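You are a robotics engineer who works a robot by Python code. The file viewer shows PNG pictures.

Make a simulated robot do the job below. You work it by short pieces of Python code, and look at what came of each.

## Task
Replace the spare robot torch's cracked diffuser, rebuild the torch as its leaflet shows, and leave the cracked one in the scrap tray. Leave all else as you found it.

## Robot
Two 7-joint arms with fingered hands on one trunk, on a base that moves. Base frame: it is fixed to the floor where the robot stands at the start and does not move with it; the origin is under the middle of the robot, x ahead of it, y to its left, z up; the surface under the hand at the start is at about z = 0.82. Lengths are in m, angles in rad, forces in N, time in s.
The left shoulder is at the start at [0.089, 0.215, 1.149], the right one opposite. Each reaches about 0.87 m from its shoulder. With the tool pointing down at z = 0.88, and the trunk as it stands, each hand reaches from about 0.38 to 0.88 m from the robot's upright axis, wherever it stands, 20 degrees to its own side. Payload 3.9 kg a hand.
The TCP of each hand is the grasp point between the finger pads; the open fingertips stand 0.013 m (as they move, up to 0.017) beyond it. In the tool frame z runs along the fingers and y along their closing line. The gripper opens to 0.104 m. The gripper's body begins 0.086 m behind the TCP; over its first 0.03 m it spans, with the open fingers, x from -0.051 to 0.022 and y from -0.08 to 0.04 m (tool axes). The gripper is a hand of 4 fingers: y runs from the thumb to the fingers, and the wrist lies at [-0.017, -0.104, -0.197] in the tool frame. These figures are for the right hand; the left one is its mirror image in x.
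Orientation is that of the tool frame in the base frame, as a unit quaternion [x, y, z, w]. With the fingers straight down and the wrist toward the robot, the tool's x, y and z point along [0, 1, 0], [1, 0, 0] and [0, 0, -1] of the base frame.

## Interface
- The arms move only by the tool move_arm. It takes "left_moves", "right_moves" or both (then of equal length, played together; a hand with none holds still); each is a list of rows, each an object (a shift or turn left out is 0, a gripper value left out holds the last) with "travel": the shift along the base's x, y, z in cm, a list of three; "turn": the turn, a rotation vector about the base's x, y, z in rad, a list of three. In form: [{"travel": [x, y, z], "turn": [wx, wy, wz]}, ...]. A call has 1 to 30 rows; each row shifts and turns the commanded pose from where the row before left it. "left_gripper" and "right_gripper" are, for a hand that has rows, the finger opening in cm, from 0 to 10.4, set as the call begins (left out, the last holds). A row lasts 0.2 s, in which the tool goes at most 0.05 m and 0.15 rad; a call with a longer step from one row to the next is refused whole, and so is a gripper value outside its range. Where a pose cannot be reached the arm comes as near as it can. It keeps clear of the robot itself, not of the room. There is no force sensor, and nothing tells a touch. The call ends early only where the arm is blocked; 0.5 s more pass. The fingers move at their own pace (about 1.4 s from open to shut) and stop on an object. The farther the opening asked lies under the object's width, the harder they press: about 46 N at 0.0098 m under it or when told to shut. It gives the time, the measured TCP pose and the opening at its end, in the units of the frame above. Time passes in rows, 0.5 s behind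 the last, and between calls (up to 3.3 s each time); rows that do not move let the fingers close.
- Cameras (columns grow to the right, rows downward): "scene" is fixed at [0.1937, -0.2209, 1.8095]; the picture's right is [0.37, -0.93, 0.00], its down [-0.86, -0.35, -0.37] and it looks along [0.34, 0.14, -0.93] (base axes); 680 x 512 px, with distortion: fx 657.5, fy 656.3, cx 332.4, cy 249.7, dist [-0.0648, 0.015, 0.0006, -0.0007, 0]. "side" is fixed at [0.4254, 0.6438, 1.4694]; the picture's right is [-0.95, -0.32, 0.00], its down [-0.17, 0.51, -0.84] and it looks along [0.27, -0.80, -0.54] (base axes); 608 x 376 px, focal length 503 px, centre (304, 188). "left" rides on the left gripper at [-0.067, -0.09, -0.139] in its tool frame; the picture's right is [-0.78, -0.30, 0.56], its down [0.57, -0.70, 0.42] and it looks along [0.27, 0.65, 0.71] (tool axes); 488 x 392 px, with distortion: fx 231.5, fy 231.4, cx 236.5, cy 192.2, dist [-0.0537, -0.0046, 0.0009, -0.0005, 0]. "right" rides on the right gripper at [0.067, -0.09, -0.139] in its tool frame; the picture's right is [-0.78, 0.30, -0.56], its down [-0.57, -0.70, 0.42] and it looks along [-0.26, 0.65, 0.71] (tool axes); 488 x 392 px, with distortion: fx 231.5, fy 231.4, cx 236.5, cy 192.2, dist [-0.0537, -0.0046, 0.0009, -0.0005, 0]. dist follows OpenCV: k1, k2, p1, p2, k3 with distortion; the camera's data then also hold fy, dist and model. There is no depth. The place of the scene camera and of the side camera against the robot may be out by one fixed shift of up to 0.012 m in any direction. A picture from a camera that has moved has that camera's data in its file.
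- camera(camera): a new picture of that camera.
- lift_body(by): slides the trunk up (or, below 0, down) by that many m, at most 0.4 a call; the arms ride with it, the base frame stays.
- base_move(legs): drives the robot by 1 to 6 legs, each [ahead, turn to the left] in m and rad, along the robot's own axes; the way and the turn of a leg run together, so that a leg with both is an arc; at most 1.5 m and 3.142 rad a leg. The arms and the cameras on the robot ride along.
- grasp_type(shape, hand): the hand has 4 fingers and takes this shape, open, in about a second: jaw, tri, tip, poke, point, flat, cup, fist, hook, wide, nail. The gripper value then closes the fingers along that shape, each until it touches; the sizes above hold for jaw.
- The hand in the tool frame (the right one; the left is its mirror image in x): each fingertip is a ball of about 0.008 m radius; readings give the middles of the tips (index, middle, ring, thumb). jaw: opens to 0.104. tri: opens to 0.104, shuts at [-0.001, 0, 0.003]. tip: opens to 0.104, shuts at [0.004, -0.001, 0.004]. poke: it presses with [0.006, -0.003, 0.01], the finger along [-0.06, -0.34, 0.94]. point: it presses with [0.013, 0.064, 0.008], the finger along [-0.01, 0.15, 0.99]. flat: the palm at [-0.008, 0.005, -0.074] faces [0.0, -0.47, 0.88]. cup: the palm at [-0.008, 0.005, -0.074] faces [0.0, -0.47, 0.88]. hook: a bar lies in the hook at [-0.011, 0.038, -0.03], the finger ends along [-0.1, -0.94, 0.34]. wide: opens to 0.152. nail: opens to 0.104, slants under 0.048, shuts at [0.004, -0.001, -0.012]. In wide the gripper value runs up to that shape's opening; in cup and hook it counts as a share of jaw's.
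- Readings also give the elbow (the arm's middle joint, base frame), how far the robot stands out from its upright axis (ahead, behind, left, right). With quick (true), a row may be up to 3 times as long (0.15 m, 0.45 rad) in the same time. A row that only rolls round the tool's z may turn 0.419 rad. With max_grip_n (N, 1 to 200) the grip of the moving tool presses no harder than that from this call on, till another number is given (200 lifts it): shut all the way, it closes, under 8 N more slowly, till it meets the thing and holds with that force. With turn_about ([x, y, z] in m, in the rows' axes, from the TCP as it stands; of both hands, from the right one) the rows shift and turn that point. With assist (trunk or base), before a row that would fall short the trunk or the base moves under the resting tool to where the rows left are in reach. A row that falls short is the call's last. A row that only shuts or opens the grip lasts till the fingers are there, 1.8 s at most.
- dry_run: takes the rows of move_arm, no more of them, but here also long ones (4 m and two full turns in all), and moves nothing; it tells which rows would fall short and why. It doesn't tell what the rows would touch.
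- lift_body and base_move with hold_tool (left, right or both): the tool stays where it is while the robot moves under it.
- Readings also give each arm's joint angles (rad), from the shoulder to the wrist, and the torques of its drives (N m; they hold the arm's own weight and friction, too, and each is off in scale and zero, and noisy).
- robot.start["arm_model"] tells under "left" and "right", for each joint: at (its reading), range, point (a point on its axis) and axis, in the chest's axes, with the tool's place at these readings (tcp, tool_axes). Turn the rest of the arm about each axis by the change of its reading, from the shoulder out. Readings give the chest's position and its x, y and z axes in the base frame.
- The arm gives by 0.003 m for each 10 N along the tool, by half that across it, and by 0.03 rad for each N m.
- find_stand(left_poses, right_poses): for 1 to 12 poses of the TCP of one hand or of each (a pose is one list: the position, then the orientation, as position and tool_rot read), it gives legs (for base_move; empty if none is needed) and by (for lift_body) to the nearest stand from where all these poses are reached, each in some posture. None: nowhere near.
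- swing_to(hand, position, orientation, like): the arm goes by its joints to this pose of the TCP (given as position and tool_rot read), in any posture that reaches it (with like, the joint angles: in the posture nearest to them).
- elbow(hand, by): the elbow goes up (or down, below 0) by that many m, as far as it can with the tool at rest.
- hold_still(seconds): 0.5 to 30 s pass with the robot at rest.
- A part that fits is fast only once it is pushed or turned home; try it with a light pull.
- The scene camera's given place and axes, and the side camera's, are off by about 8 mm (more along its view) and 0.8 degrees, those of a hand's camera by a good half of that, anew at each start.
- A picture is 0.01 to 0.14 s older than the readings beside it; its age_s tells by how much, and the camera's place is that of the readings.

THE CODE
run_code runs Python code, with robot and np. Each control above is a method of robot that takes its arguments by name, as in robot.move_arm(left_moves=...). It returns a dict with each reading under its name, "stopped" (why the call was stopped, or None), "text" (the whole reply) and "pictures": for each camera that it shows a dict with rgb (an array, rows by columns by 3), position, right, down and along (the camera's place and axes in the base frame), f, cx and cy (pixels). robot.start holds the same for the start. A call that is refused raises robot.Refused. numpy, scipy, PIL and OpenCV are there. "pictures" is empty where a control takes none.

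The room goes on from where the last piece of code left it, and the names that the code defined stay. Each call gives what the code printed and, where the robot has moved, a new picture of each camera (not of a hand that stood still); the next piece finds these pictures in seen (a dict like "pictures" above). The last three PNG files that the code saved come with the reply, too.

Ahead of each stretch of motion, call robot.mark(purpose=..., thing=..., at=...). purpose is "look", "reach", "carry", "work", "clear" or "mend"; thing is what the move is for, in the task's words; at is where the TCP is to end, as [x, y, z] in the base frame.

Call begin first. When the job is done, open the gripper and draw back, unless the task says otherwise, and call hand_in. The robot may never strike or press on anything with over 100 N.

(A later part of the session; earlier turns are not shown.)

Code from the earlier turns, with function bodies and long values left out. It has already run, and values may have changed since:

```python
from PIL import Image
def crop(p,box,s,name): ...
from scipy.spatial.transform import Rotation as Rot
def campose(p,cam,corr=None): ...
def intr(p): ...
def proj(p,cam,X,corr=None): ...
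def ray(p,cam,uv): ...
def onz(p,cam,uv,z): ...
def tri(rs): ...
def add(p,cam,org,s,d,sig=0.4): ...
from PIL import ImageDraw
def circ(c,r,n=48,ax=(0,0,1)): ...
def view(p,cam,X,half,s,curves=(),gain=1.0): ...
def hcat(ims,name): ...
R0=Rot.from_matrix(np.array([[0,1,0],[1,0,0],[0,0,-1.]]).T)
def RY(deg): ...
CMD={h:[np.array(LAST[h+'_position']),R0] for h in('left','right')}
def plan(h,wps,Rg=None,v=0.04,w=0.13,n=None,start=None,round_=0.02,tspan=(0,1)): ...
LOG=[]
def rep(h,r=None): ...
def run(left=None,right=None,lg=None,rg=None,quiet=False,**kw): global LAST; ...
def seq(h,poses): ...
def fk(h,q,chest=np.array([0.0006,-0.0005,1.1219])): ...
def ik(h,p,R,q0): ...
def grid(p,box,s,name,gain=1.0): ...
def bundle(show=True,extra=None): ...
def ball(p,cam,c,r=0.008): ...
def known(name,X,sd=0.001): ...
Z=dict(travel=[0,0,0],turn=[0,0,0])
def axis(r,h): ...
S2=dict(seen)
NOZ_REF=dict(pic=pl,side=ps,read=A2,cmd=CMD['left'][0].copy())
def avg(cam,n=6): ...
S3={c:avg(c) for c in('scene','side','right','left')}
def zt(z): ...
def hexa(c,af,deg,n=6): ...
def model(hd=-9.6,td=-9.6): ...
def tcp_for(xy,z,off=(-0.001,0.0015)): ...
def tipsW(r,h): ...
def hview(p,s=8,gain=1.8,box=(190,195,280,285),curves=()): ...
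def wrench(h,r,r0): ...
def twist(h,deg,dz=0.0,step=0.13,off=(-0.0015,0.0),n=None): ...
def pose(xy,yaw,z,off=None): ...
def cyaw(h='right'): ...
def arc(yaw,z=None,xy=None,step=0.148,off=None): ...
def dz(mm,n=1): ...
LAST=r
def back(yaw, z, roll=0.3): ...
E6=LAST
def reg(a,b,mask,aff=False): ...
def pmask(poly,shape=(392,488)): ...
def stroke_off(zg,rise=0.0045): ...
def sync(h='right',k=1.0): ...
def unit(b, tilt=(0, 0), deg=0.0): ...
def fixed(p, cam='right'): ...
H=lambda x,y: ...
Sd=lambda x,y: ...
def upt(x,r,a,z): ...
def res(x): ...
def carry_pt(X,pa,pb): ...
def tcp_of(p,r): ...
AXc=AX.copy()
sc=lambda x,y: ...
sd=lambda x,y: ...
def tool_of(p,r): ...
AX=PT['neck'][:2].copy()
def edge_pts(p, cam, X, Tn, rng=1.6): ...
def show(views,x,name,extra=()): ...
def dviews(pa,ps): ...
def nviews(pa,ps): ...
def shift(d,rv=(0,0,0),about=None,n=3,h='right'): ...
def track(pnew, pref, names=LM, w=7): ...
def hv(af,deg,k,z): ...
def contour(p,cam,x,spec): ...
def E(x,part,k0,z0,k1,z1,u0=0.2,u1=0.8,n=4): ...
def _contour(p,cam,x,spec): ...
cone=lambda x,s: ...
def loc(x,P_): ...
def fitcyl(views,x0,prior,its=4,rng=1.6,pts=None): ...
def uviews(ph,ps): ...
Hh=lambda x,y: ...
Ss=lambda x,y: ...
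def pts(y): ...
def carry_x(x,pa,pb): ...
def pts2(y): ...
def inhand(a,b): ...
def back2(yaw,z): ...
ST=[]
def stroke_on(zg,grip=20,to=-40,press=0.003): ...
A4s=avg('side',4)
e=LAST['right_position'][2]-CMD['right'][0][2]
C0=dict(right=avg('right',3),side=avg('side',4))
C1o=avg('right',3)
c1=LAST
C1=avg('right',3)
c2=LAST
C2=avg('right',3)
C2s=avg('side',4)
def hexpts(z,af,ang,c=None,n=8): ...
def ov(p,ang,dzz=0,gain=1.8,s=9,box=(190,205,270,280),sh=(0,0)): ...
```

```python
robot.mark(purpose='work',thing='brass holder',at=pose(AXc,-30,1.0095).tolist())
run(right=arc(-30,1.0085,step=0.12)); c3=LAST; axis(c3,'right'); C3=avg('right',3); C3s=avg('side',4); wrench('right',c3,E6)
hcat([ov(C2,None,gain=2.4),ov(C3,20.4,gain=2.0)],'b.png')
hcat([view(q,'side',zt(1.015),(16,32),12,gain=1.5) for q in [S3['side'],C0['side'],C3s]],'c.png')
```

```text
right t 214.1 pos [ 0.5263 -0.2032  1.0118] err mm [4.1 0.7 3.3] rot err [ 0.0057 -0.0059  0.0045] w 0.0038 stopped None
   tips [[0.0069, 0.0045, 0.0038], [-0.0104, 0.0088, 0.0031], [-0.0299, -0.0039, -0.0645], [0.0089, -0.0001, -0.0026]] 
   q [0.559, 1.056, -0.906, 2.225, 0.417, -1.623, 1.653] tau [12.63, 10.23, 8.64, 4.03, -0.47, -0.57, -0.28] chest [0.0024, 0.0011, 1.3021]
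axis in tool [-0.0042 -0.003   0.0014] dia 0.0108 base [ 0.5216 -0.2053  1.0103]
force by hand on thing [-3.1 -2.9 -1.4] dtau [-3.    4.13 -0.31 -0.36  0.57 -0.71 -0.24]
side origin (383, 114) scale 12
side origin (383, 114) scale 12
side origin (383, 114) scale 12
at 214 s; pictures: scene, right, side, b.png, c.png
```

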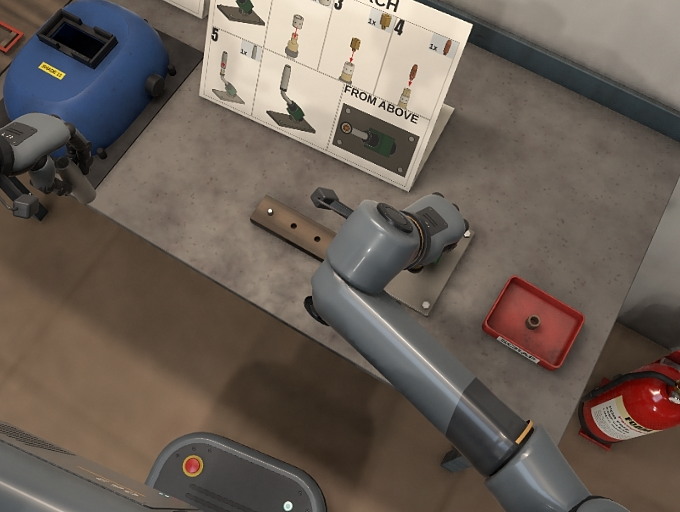

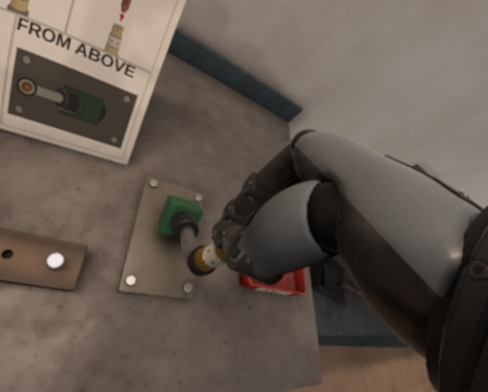

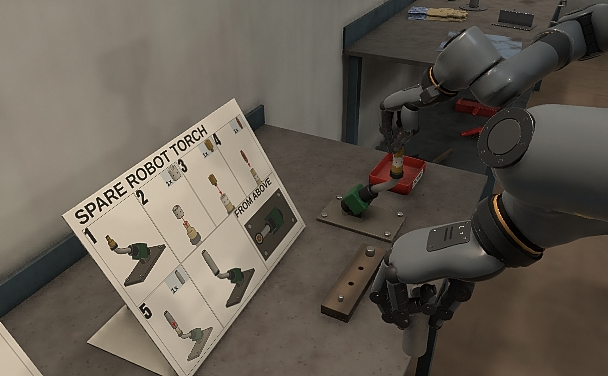

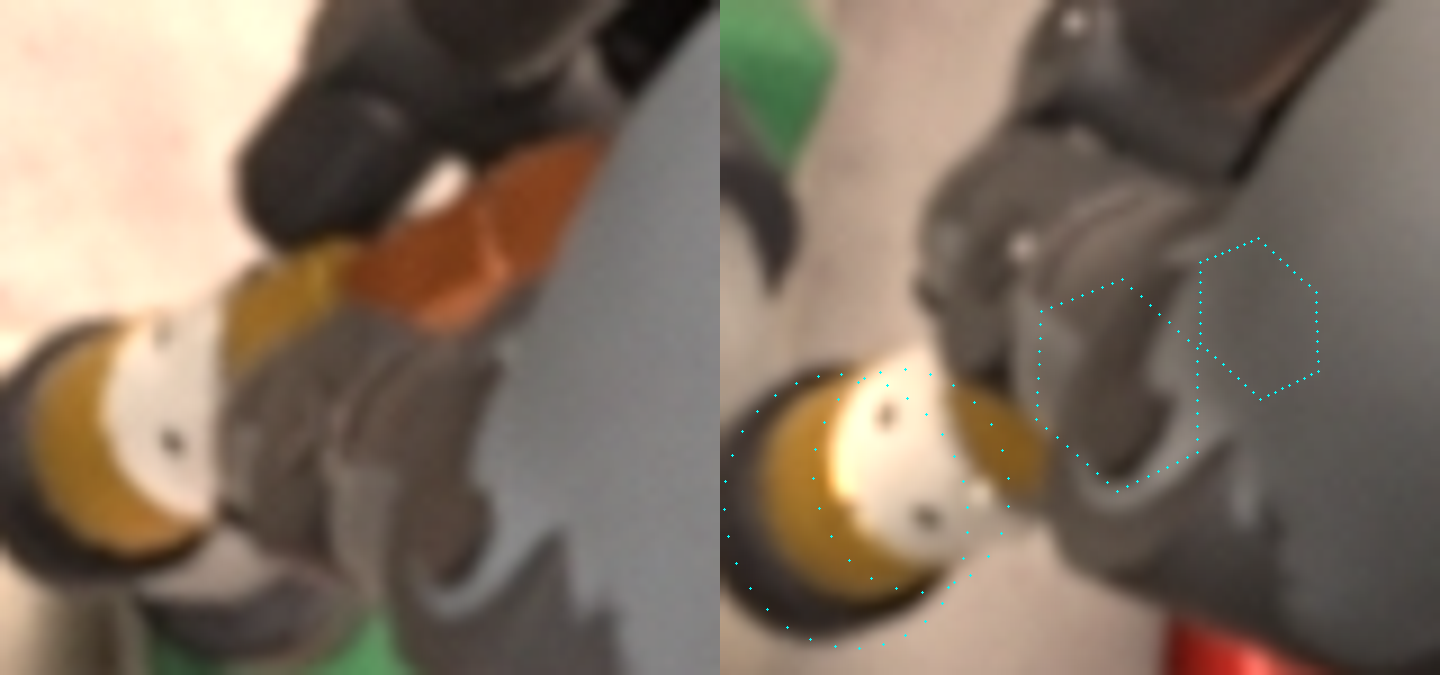

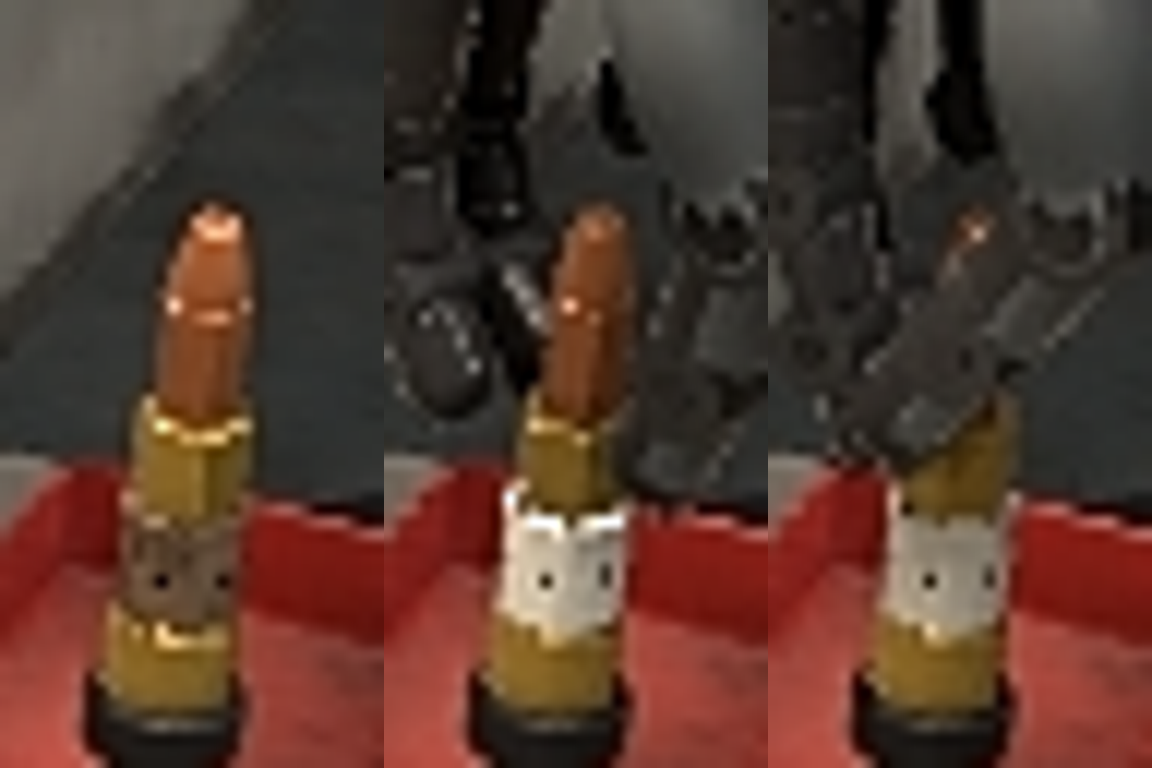

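```python
robot.mark(purpose='work',thing='brass holder',at=[0.5235,-0.2035,1.0115])
run(right=[dict(travel=[0.1,0,0.25],turn=[0,0,0])]+[Z]*2,rg=3.4); d0=LAST
D0={c:avg(c,5) for c in ['right','side']}
print(robot.camera(camera='right')['right_fingertips'])
hcat([ov(C0['right'],20.4,gain=1.8),ov(D0['right'],20.4,gain=1.8)],'b.png')
hcat([view(q,'side',zt(1.015),(16,32),12,gain=1.5) for q in [S3['side'],C0['side'],D0['side']]],'c.png')
```

```text
right t 215.3 pos [ 0.5223 -0.2042  1.014 ] err mm [-0.9 -0.3  3. ] rot err [0.0017 0.001  0.    ] w 0.034 stopped None
   tips [[0.0094, 0.0253, 0.0048], [-0.0114, 0.0254, 0.0033], [-0.0304, -0.0071, -0.0548], [-0.0007, -0.0264, 0.0019]] 
   q [0.564, 1.052, -0.904, 2.227, 0.426, -1.641, 1.651] tau [15.57, 8.33, 10.05, 3.76, -1.02, 0.14, -0.04] chest [-0.0, 0.001, 1.3029]
Traceback (most recent call last):
  File "code88", line 4, in <module>
    print(robot.camera(camera='right')['right_fingertips'])
          ~~~~~~~~~~~~~~~~~~~~~~~~~~~~^^^^^^^^^^^^^^^^^^^^
KeyError: 'right_fingertips'
at 215 s; pictures: scene, right, side
```

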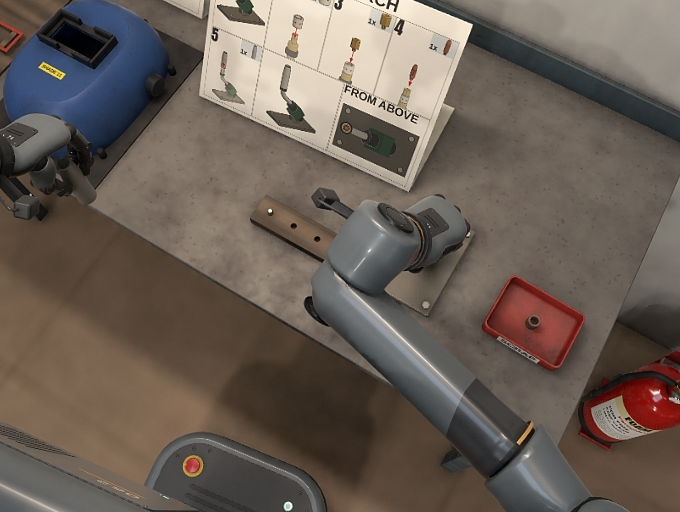

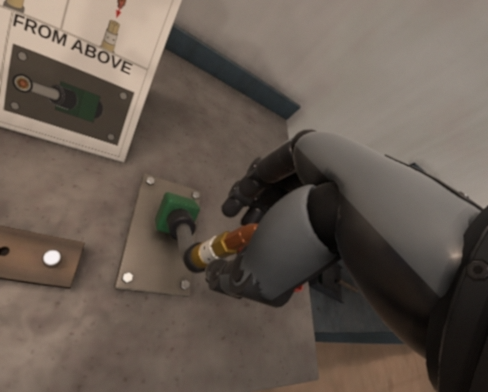

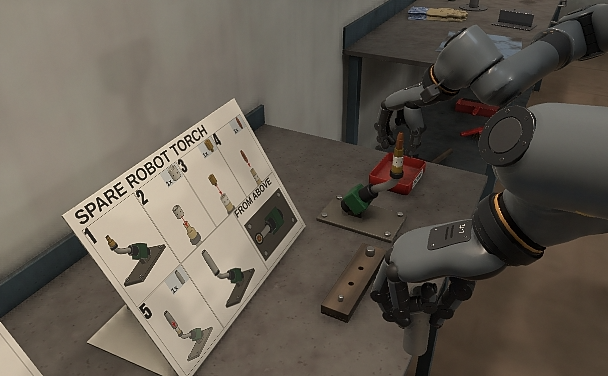

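```python
hcat([ov(C0['right'],20.4,gain=1.8),ov(D0['right'],20.4,gain=1.8)],'b.png')
hcat([view(q,'side',zt(1.015),(16,32),12,gain=1.5) for q in [S3['side'],C0['side'],D0['side']]],'c.png')
hcat([ov(D0['right'],None,gain=1.8,s=14)],'a.png')
```

```text
side origin (383, 114) scale 12
side origin (383, 114) scale 12
side origin (383, 114) scale 12
at 215 s; pictures: b.png, c.png, a.png
```

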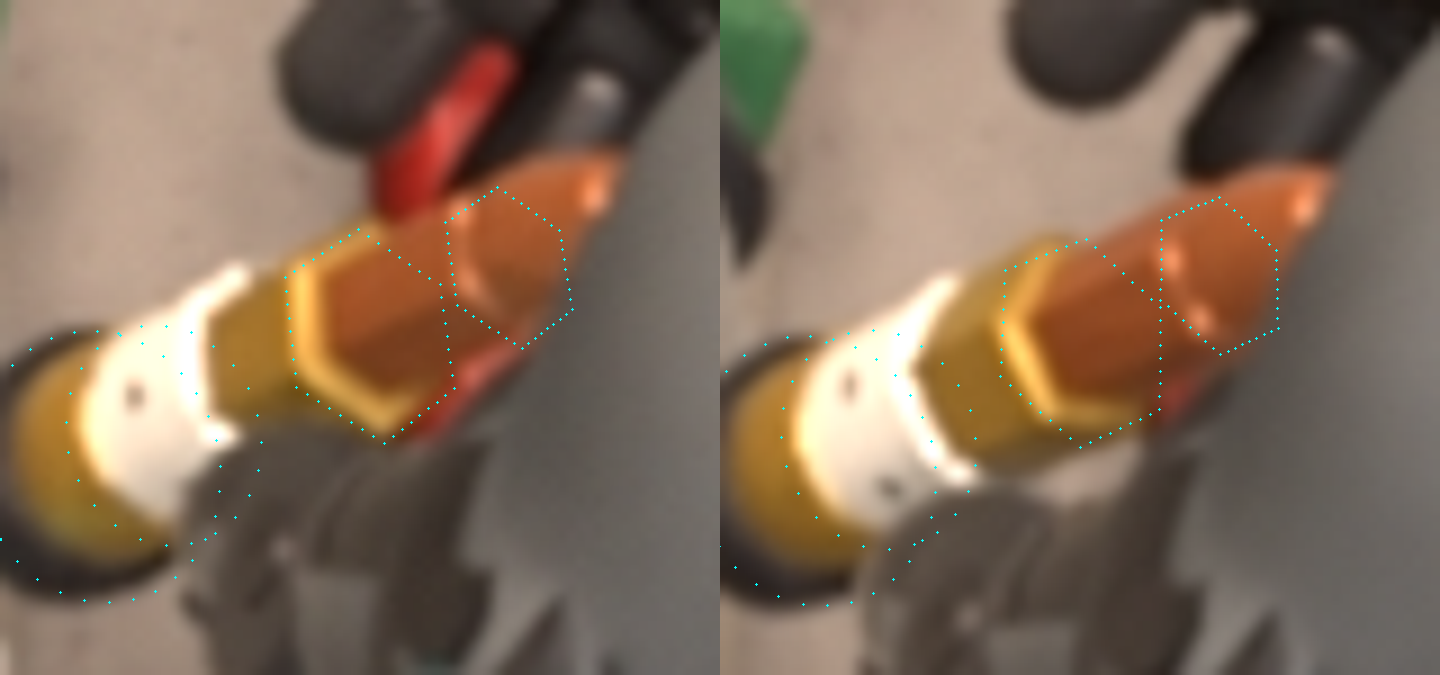

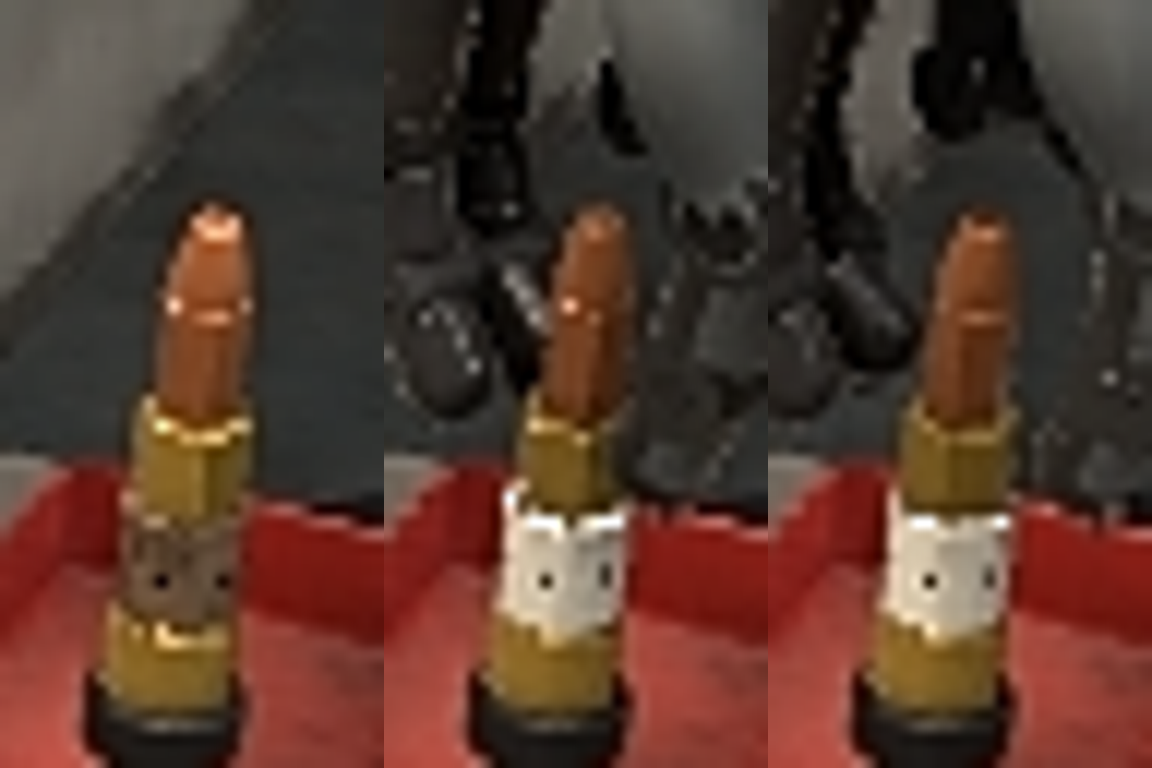

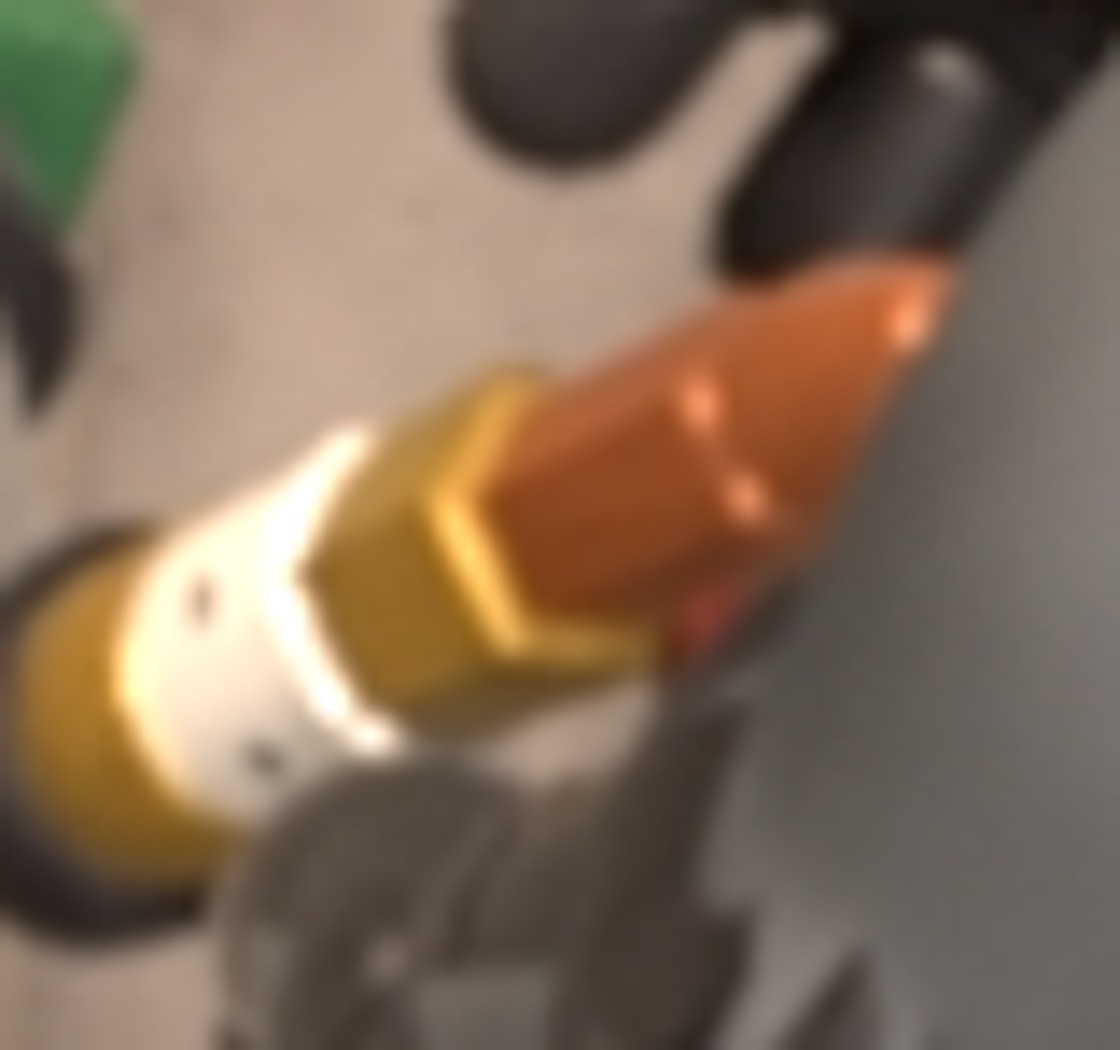

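```python
hcat([ov(D0['right'],a,gain=1.8,s=8,box=(195,210,265,270),sh=(0.3,-0.8)) for a in (42,47,52)],'a.png')
for i,r in enumerate(LOG):
    if 'right_position' in r and 15<r['t']<62:
        R=Rot.from_quat(r['right_tool_rot']); y=np.degrees((R*R0.inv()).as_rotvec()[2])
        print(i,r['t'],np.round(r['right_position'],4),round(y,1),(np.array(r['right_fingertips'])[[0,1,3],:2].ravel()*1000).round(1),r['right_joint torques'][4:])
```

```text
5 17.3 [ 0.5192 -0.2054  1.0679] 20.2 [  8.8  22.6 -11.1  24.   -0.6 -25.2] [-0.9, 0.68, 0.03]
6 18.6 [ 0.5206 -0.2041  1.0246] 20.2 [  8.8  22.6 -11.1  24.   -0.6 -25.2] [-0.93, 0.68, -0.03]
7 20.3 [ 0.521  -0.204   1.0249] 20.2 [  7.2   7.4 -10.3   7.5   0.  -12.4] [-0.76, 0.6, -0.02]
8 22.2 [ 0.5191 -0.2042  1.0561] 20.2 [  6.3   4.3 -10.9  -2.9  -0.2  -1.1] [-0.86, 0.64, 0.03]
9 24.0 [ 0.5202 -0.2037  1.0259] 20.2 [  9.1  20.9 -11.3  21.2  -0.9 -22.2] [-0.87, 0.61, 0.01]
10 25.7 [ 0.5197 -0.2035  1.0256] 20.2 [  7.1   7.3 -10.7   8.    0.9  -8.9] [-1.18, 0.76, 0.09]
11 26.6 [ 0.5199 -0.2034  1.026 ] 20.2 [  7.1   7.3 -10.7   8.    0.9  -8.9] [-1.96, 1.42, 0.18]
12 28.5 [ 0.5187 -0.2059  1.0251] 50.4 [  7.1   7.3 -11.7   6.4   3.3  -8.7] [-0.57, 1.56, 0.15]
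13 30.7 [ 0.5196 -0.2073  1.0259] 110.3 [  6.6   5.2 -10.9   8.7  -2.6 -11.1] [0.34, 1.09, -0.03]
14 31.7 [ 0.5197 -0.2097  1.0294] 110.7 [  7.3   6.3 -11.2   8.9  -1.5  -9.5] [0.26, 1.27, 0.1]
15 32.4 [ 0.5207 -0.2084  1.0272] 110.7 [  7.6   4.9 -10.8   8.1  -1.3  -9.5] [0.06, 0.86, -0.04]
16 34.1 [ 0.5188 -0.2069  1.0255] 110.6 [  8.7  21.2 -11.3  21.6   0.2 -21.7] [-0.1, 0.42, -0.03]
17 37.4 [ 0.5224 -0.2044  1.0266] -3.6 [  8.7  21.2 -11.3  21.6   0.2 -21.7] [-1.05, 0.36, -0.04]
18 39.1 [ 0.5205 -0.2037  1.0263] -3.5 [  7.    7.4 -11.3   8.9   0.   -9.7] [-1.41, 0.33, 0.0]
19 42.3 [ 0.5199 -0.2085  1.0267] 114.0 [  7.    7.4 -11.3   9.4   0.   -9.7] [0.01, 0.75, -0.05]
20 42.8 [ 0.5199 -0.2086  1.0271] 113.9 [  7.    7.4 -11.3   9.4   0.   -9.7] [0.22, 0.91, 0.06]
21 43.6 [ 0.5207 -0.2071  1.0284] 114.0 [  8.2   9.6 -11.6  12.3   0.  -14.5] [-0.06, 0.41, 0.03]
22 51.5 [ 0.5215 -0.2033  1.0095] -40.4 [  9.2  22.4 -10.8  22.5   0.2 -23.3] [-0.98, 0.16, 0.0]
23 53.0 [ 0.5237 -0.2044  1.0107] -40.2 [  8.6  10.2 -10.5  11.2  -0.6 -14.5] [-0.84, 0.08, -0.02]
24 57.8 [ 0.5191 -0.209   1.0127] 138.1 [  7.9   9.  -11.6  11.6   0.4 -13.1] [0.18, 0.4, -0.09]
25 58.6 [ 0.5207 -0.2073  1.0133] 138.2 [  7.7  12.8 -11.1  14.8   0.3 -17.7] [-0.08, 0.17, 0.02]
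26 61.7 [ 0.5228 -0.203   1.0122] -40.0 [  9.4  23.3 -11.2  23.2   0.3 -23.6] [-0.96, 0.14, -0.04]
at 215 s; pictures: a.png
```

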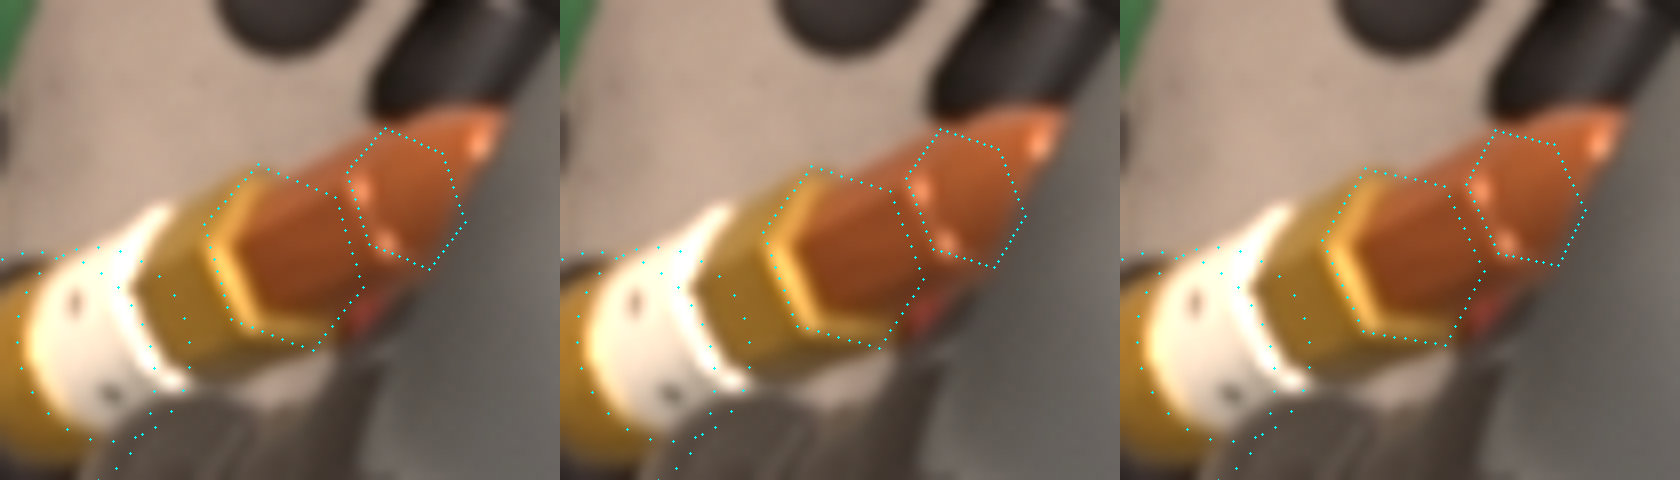

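```python
CMD['right'][0][2]+=0.002
robot.mark(purpose='reach',thing='copper tip',at=pose(AXc,53,1.0255).tolist())
rows=back(53,1.0255)
run(right=rows,rg=2.8); e0=LAST; E0p=avg('right',4)
robot.mark(purpose='work',thing='copper tip',at=pose(AXc,25,1.0255).tolist())
run(right=[Z],rg=0,max_grip_n=22); e1=LAST; axis(e1,'right'); E1p=avg('right',4)
run(right=arc(25,1.0255,step=0.1)); e2=LAST; axis(e2,'right'); E2p=avg('right',4)
bx=(175,215,255,295)
hcat([ov(E0p,53,gain=2.2,s=7,box=bx),ov(E1p,53,gain=2.2,s=7,box=bx),ov(E2p,53,gain=2.2,s=7,box=bx)],'a.png')
```

```text
right t 217.2 pos [ 0.5201 -0.2063  1.0262] err mm [ 0.1 -1.3  0.7] rot err [ 0.0019 -0.0006 -0.0015] w 0.0278 stopped None
   tips [[0.0096, 0.0209, 0.0046], [-0.0109, 0.0216, 0.0048], [-0.0304, -0.0071, -0.0548], [0.0004, -0.0228, 0.0033]] 
   q [0.639, 1.442, -0.827, 2.157, 1.464, -0.768, -0.096] tau [14.35, 12.22, 11.09, 0.96, -0.68, 0.74, 0.05] chest [-0.001, -0.0007, 1.3016]
right t 218.7 pos [ 0.5202 -0.2063  1.0257] err mm [ 0.2 -1.3  0.2] rot err [ 0.0025  0.0013 -0.0034] w 0.0034 stopped None
   tips [[0.0078, 0.0094, 0.0039], [-0.0107, 0.0074, 0.0044], [-0.0304, -0.0071, -0.0549], [-0.0003, -0.012, 0.0028]] 
   q [0.637, 1.44, -0.827, 2.157, 1.463, -0.768, -0.094] tau [14.54, 11.76, 11.02, 0.7, -0.58, 0.75, -0.04] chest [-0.0006, -0.0005, 1.3015]
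axis in tool [-0.0006  0.0003  0.0037] dia 0.0087 base [ 0.5209 -0.2064  1.022 ]
right t 220.1 pos [ 0.5202 -0.2047  1.025 ] err mm [-0.4 -0.4 -0.5] rot err [-0.0009 -0.0089  0.0001] w 0.0014 stopped None
   tips [[0.0065, 0.0068, 0.0033], [-0.0107, 0.0074, 0.0044], [-0.0307, -0.0052, -0.0647], [-0.0024, -0.0107, 0.0015]] 
   q [0.52, 1.417, -0.822, 2.278, 0.857, -0.857, 0.723] tau [14.38, 10.42, 11.81, 1.3, -1.05, 0.78, 0.14] chest [-0.0014, -0.0007, 1.3016]
axis in tool [-0.0023  0.0003  0.0031] dia 0.006 base [ 0.5215 -0.2067  1.0219]
at 220 s; pictures: scene, right, side, a.png
```

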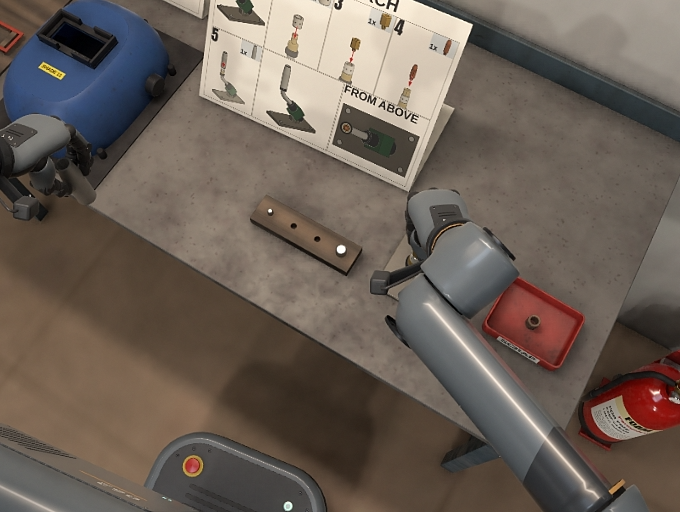

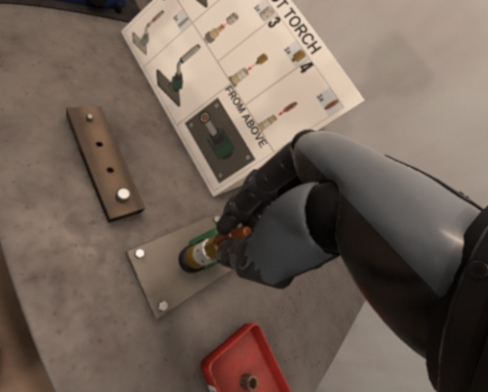

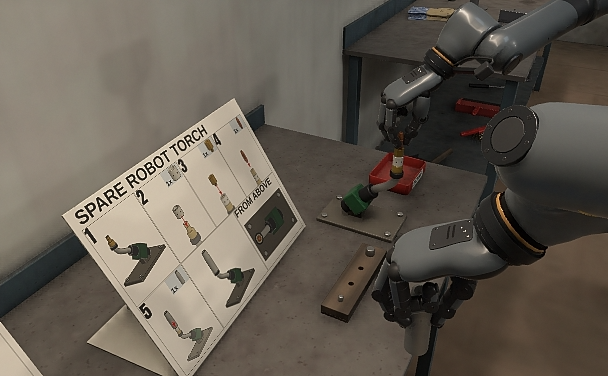

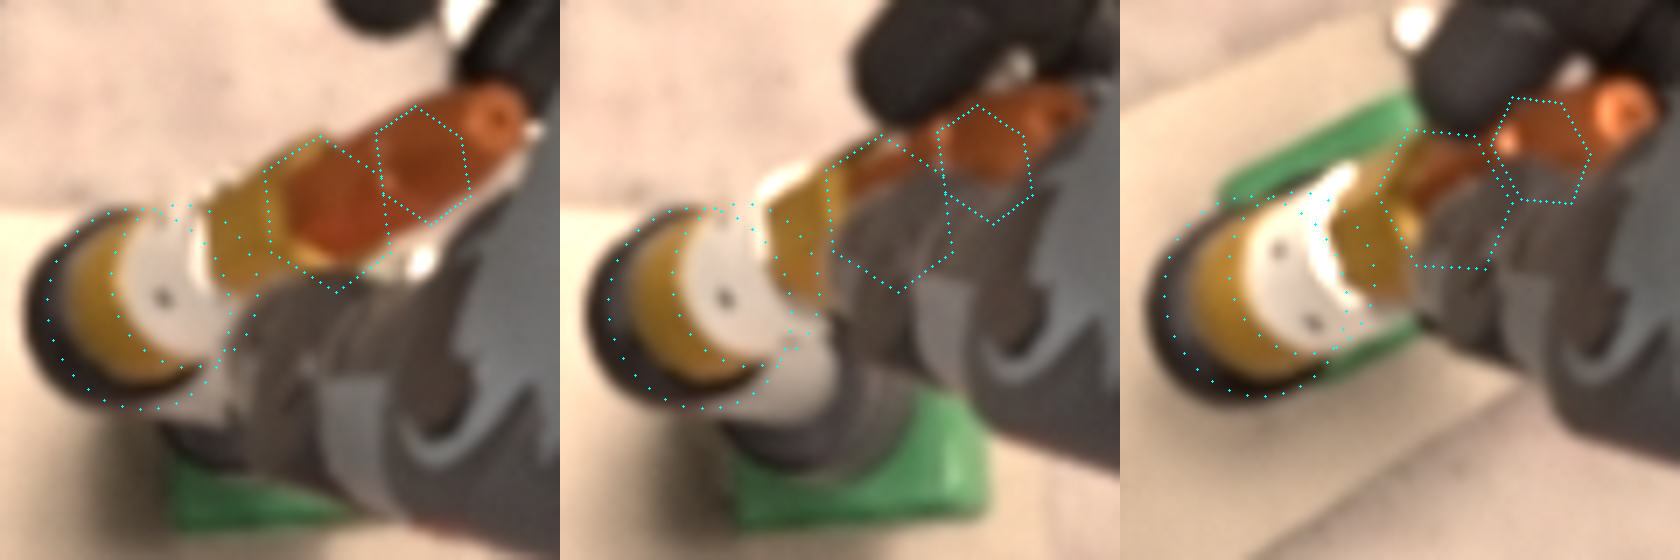

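```python
print(NOZ_REF.keys(), type(S2), S2.keys() if isinstance(S2,dict) else None)
Ln=avg('left',6)
def full(p,g=1.5,box=None,s=2):
    im=Image.fromarray(np.clip(p['rgb'].astype(float)*g,0,255).astype(np.uint8))
    if box: im=im.crop(box)
    return im.resize((im.width*s,im.height*s),Image.BICUBIC)
hcat([full(NOZ_REF['pic']),full(Ln)],'a.png')
hcat([full(NOZ_REF['side'],1.3,(300,0,608,260),3)],'b.png')
print(NOZ_REF['cmd'], NOZ_REF['read']['left_position'],NOZ_REF['read']['left_tool_rot'],NOZ_REF['read']['left_fingertips'],NOZ_REF['read']['left_joint angles'])
for i,r in enumerate(LOG[:7]): print(i,r['t'],r['left_position'],r['left_tool_rot'],r['left_fingertips'],r['left_joint torques'])
print(LAST['left_fingertips'],CMD['left'][0],CMD['left'][1].as_quat(),LAST['left_position'])
```

```text
dict_keys(['pic', 'side', 'read', 'cmd']) <class 'dict'> dict_keys(['scene', 'right', 'left', 'side'])
[ 0.521  -0.2054  1.0245] [0.5212, -0.2056, 1.0241] [0.843, 0.538, -0.001, 0.0] [[-0.0077, 0.0178, 0.0041], [0.0109, 0.0158, 0.0041], [0.0303, -0.0045, -0.0637], [0.0002, -0.0172, 0.0018]] [1.758, 0.379, -1.211, 1.326, -1.899, 1.279, -2.204]
0 3.6 [0.5237, -0.2033, 1.0847] [0.843, 0.538, -0.002, 0.0] [[-0.0096, 0.0359, 0.0042], [0.0113, 0.0348, 0.0035], [0.0301, -0.0074, -0.0542], [-0.0007, -0.0362, 0.0019]] [14.85, 7.12, 9.09, -1.75, 0.37, -0.37, 0.14]
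1 5.7 [0.5204, -0.2046, 1.0149] [0.843, 0.538, -0.002, 0.0] [[-0.0099, 0.0301, 0.0048], [0.0108, 0.0299, 0.004], [0.0302, -0.0073, -0.0524], [-0.0001, -0.0323, 0.0031]] [15.09, 5.66, 9.26, -1.82, 0.23, -0.49, 0.11]
2 7.2 [0.521, -0.2063, 1.0127] [0.843, 0.538, -0.002, 0.0] [[-0.0077, 0.0178, 0.0041], [0.0108, 0.0149, 0.0029], [0.0297, -0.0065, -0.0565], [-0.0008, -0.0175, 0.0018]] [15.17, 7.24, 9.46, -1.33, 0.14, -0.48, 0.25]
3 9.1 [0.5212, -0.2056, 1.0241] [0.843, 0.538, -0.001, 0.0] [[-0.0077, 0.0178, 0.0041], [0.0109, 0.0158, 0.0041], [0.0303, -0.0045, -0.0637], [0.0002, -0.0172, 0.0018]] [13.83, 6.12, 8.28, -1.7, 0.33, -0.29, 0.2]
4 14.3 [0.4286, 0.251, 1.061] [0.706, 0.708, -0.002, 0.001] [[-0.0077, 0.0178, 0.0041], [0.0105, 0.0151, 0.0042], [0.0302, -0.0044, -0.0635], [0.0002, -0.0172, 0.0018]] [6.97, 3.85, 7.29, -5.16, 0.56, -0.64, 0.16]
5 17.3 [0.4284, 0.2512, 1.0611] [0.706, 0.708, -0.002, 0.001] [[-0.0077, 0.0178, 0.0041], [0.0105, 0.0151, 0.0042], [0.0302, -0.0044, -0.0635], [0.0002, -0.0172, 0.0018]] [5.59, 3.46, 7.07, -4.23, 0.49, -0.77, 0.13]
6 18.6 [0.4286, 0.2511, 1.0609] [0.706, 0.708, -0.002, 0.001] [[-0.0077, 0.0178, 0.0041], [0.0105, 0.0151, 0.0042], [0.0302, -0.0044, -0.0635], [0.0002, -0.0172, 0.0018]] [5.51, 3.73, 7.27, -5.13, 0.51, -0.69, 0.23]
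[[-0.0086, 0.0174, 0.0036], [0.0108, 0.0155, 0.0047], [0.0302, -0.0044, -0.0635], [-0.0008, -0.0173, 0.0021]] [0.43 0.25 1.06] [0.7071 0.7071 0.     0.    ] [0.4285, 0.2498, 1.0603]
at 220 s; pictures: a.png, b.png
```

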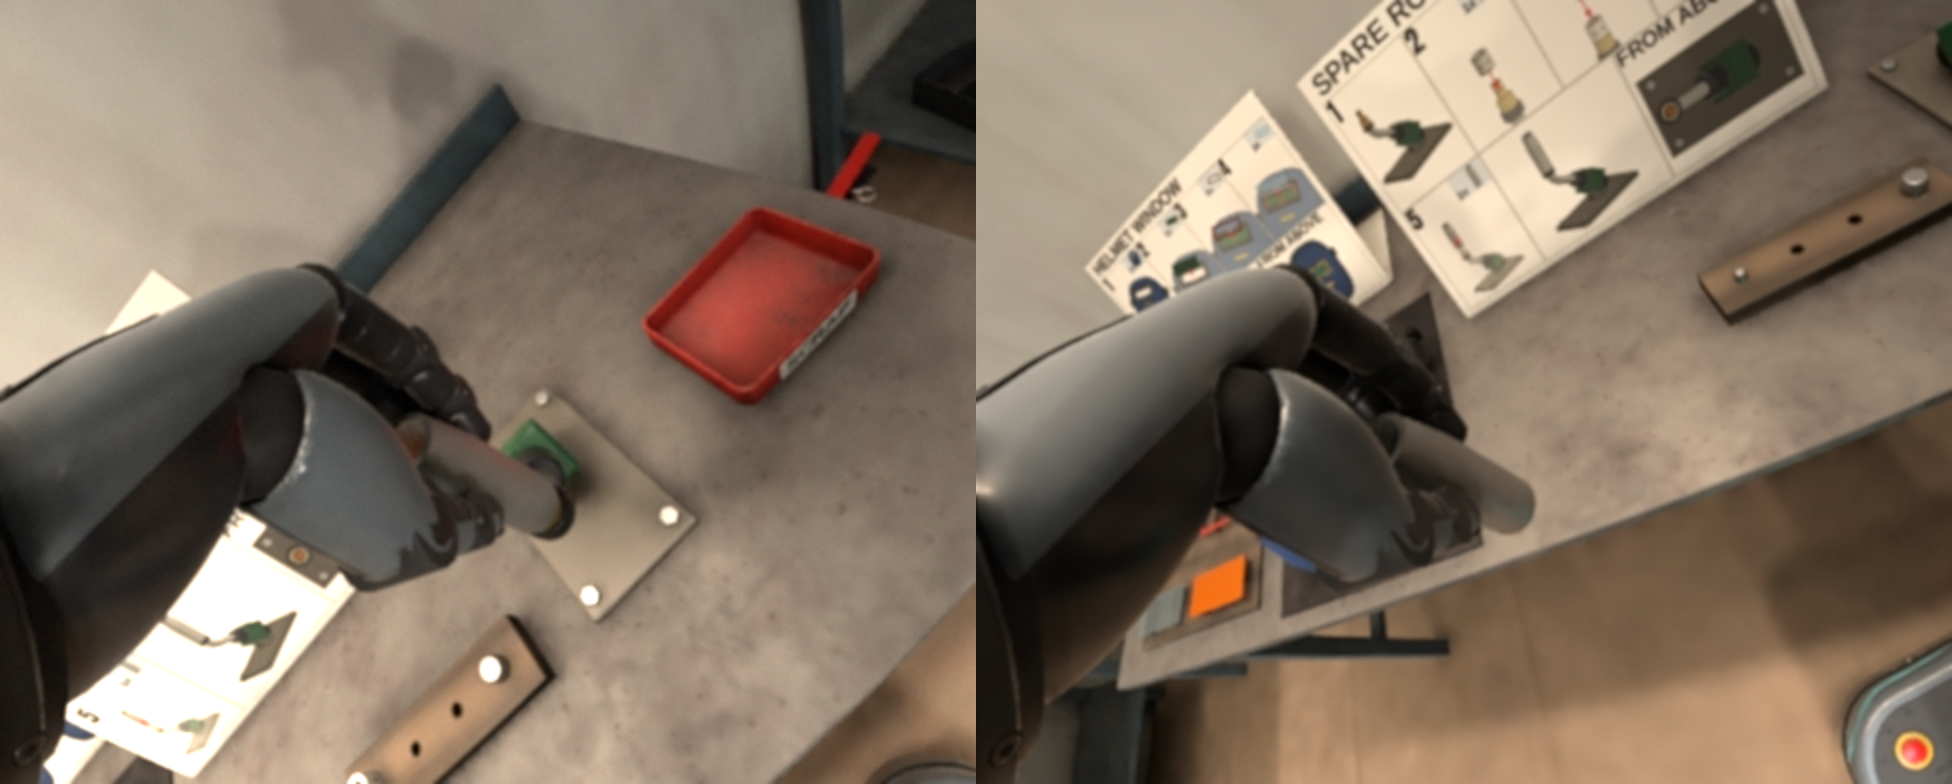

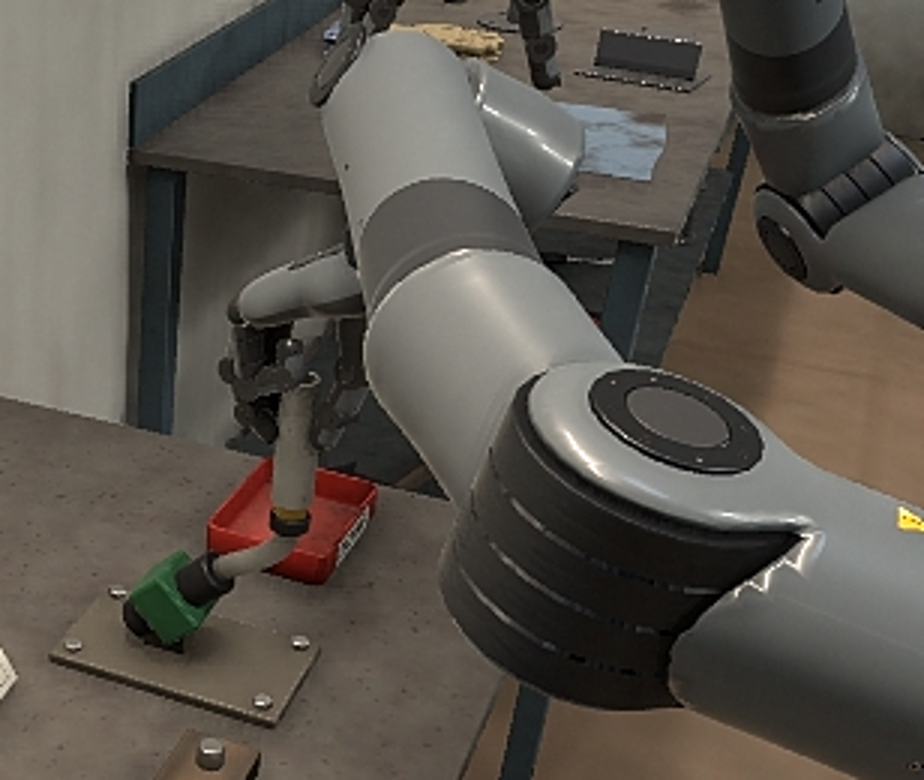

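```python
bx=(185,190,300,280)
def gridim(p,g,box,s):
    im=full(p,g,box,s); d=ImageDraw.Draw(im)
    for x in range(box[0],box[2]):
        if x%10==0: d.line([((x-box[0]+.5)*s,0),((x-box[0]+.5)*s,im.height)],fill=(0,200,255),width=1); d.text(((x-box[0]+.5)*s+2,0),str(x),fill=(255,255,0))
    for y in range(box[1],box[3]):
        if y%10==0: d.line([(0,(y-box[1]+.5)*s),(im.width,(y-box[1]+.5)*s)],fill=(0,200,255),width=1); d.text((0,(y-box[1]+.5)*s+2),str(y),fill=(255,255,0))
    return im
hcat([gridim(NOZ_REF['pic'],1.9,bx,8),gridim(Ln,1.9,bx,8)],'a.png')
HOV=np.array([0.5212,-0.2056,1.112])
Lrows=plan('left',[(0.47,0.03,1.125),(0.515,-0.18,1.125),HOV],Rg=RY(-25),v=0.04)
print(len(Lrows))
print(robot.dry_run(left_moves=Lrows+dz(-100,5))['text'])
```

```text
14
left hand would fall short: row 15, 16, 17, 18, 19 (row 15: the arm would meet the other arm; short by 0.009 m and 0.0 rad; the last pose is in reach with the trunk moved by 0.05 m; with assist the robot looks for a place from which the rows are in reach)
left fingertips at the last pose, as now bent (base frame): [[0.532, -0.22, 1.009], [0.539, -0.202, 1.009], [0.529, -0.177, 1.077], [0.505, -0.198, 1.011]]
(views, x0, prior, its=4, rng=1.6, pts=None)
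at 220 s; pictures: scene, side, a.png
```

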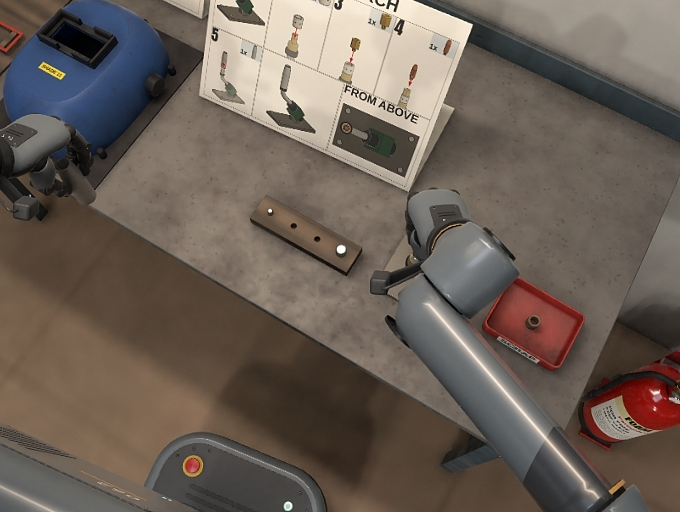

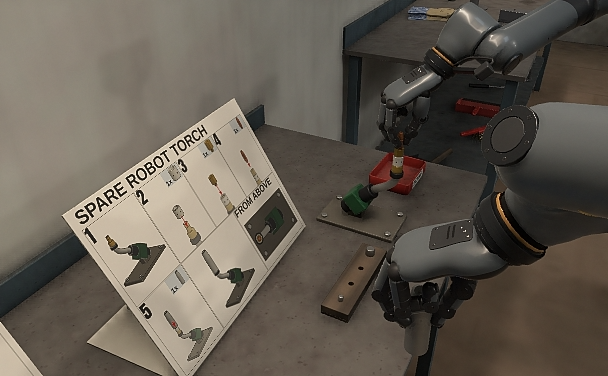

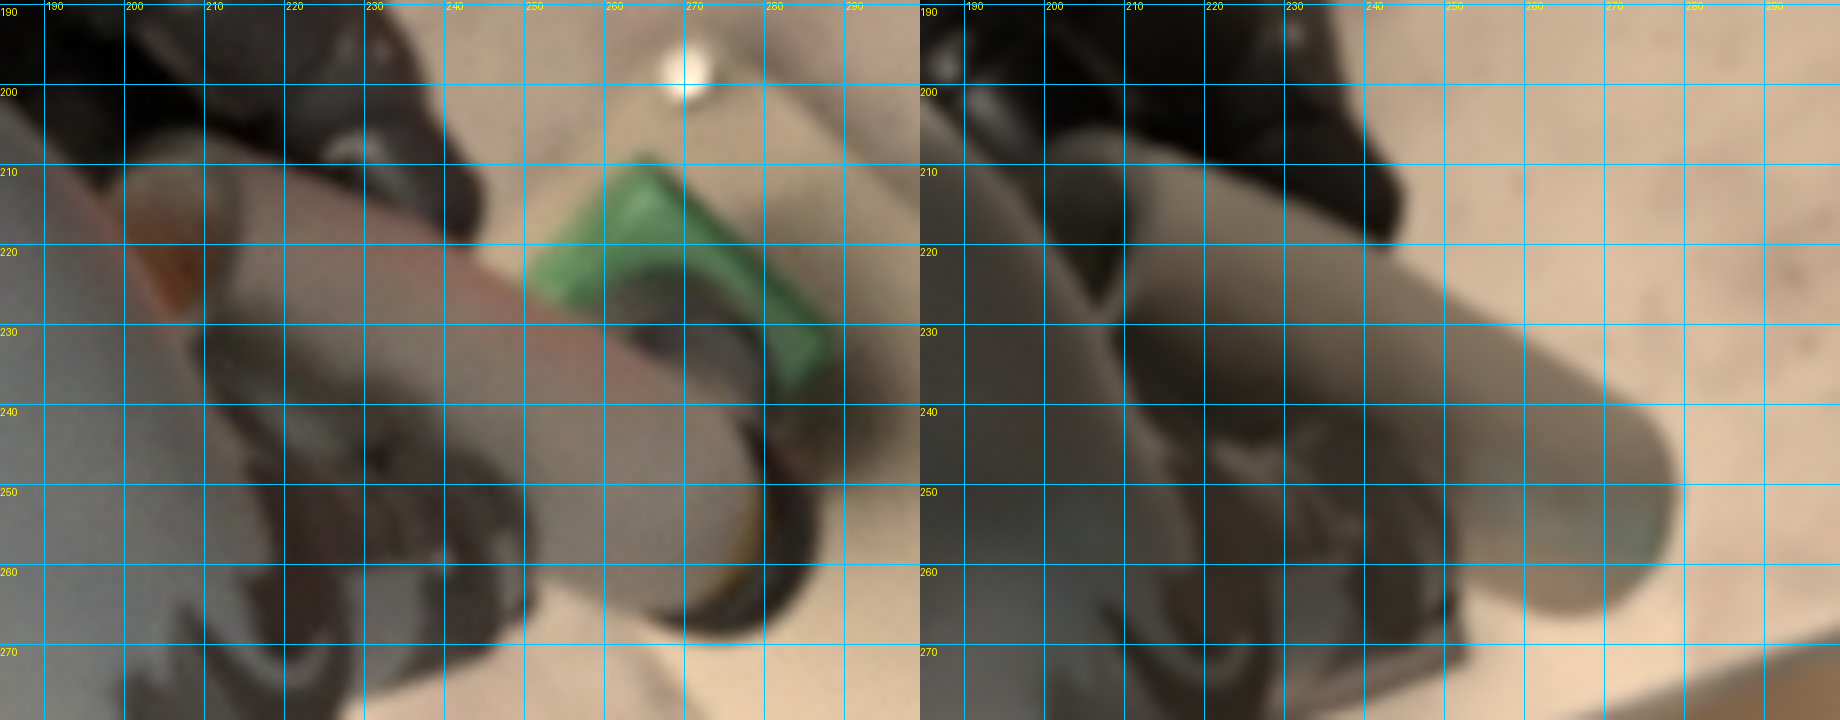

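```python
p=CMD['right'][0]
Rrows=plan('right',[(p[0],p[1],1.085),(0.47,-0.42,1.12)],v=0.04,round_=0.02)
Lrows=plan('left',[(0.47,0.03,1.125),(0.515,-0.18,1.122),HOV],Rg=RY(-25),v=0.04)
n=max(len(Rrows),len(Lrows)); print(len(Rrows),len(Lrows))
Rr=Rrows+[Z]*(n+5-len(Rrows)); 
t=robot.dry_run(left_moves=Lrows+dz(-102,5),right_moves=Rr)['text']; print(t)
if 'short' not in t or 'none' in t.lower():
    robot.mark(purpose='clear',thing='copper tip',at=[0.47,-0.42,1.12])
    run(right=[Z],rg=4.0)
    robot.mark(purpose='carry',thing='nozzle',at=HOV.tolist())
    run(left=Lrows,right=Rrows)
```

```text
9 14
every row is in reach
left fingertips at the last pose, as now bent (base frame): [[0.533, -0.22, 1.007], [0.539, -0.202, 1.007], [0.53, -0.176, 1.075], [0.505, -0.198, 1.009]]
right fingertips at the last pose, as now bent (base frame): [[0.474, -0.412, 1.118], [0.481, -0.428, 1.117], [0.478, -0.451, 1.185], [0.462, -0.427, 1.119]]
right t 221.6 pos [ 0.5221 -0.2048  1.0268] err mm [ 1.5 -0.5  1.3] rot err [ 0.0012 -0.0055  0.0012] w 0.0392 stopped None
   tips [[0.0092, 0.027, 0.0037], [-0.0113, 0.0281, 0.0046], [-0.0302, -0.0069, -0.0542], [0.0, -0.0293, 0.0032]] 
   q [0.524, 1.414, -0.824, 2.276, 0.862, -0.859, 0.719] tau [13.42, 11.38, 10.74, 1.92, -0.85, 0.6, 0.0] chest [-0.0007, -0.0007, 1.3016]
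left t 225.0 pos [ 0.5211 -0.2065  1.1136] err mm [-0.1 -0.9  1.6] rot err [0.     0.     0.0044] w 0.0154 stopped None
   tips [[-0.0086, 0.0174, 0.0036], [0.0108, 0.0155, 0.0047], [0.0302, -0.0044, -0.0635], [-0.0008, -0.0173, 0.0021]] 
   q [1.536, 0.305, -1.189, 1.367, -2.145, 1.258, -2.159] tau [14.96, 4.87, 10.2, 0.3, 0.15, -0.61, 0.15] chest [0.0004, -0.0001, 1.3049]
right t 225.0 pos [ 0.4705 -0.4223  1.1191] err mm [ 0.5 -2.3 -0.9] rot err [-0.0017  0.0011  0.0028] w 0.0395 stopped None
   tips [[0.0089, 0.0283, 0.0038], [-0.0113, 0.0281, 0.0046], [-0.0302, -0.0069, -0.0542], [0.0, -0.0293, 0.0032]] 
   q [0.637, 2.178, -0.883, 2.157, 2.185, -0.536, -0.344] tau [9.42, 13.92, 9.78, -4.61, -0.47, 0.65, -0.03] chest [0.0004, -0.0001, 1.3049]
at 225 s; pictures: scene, right, left, side
```

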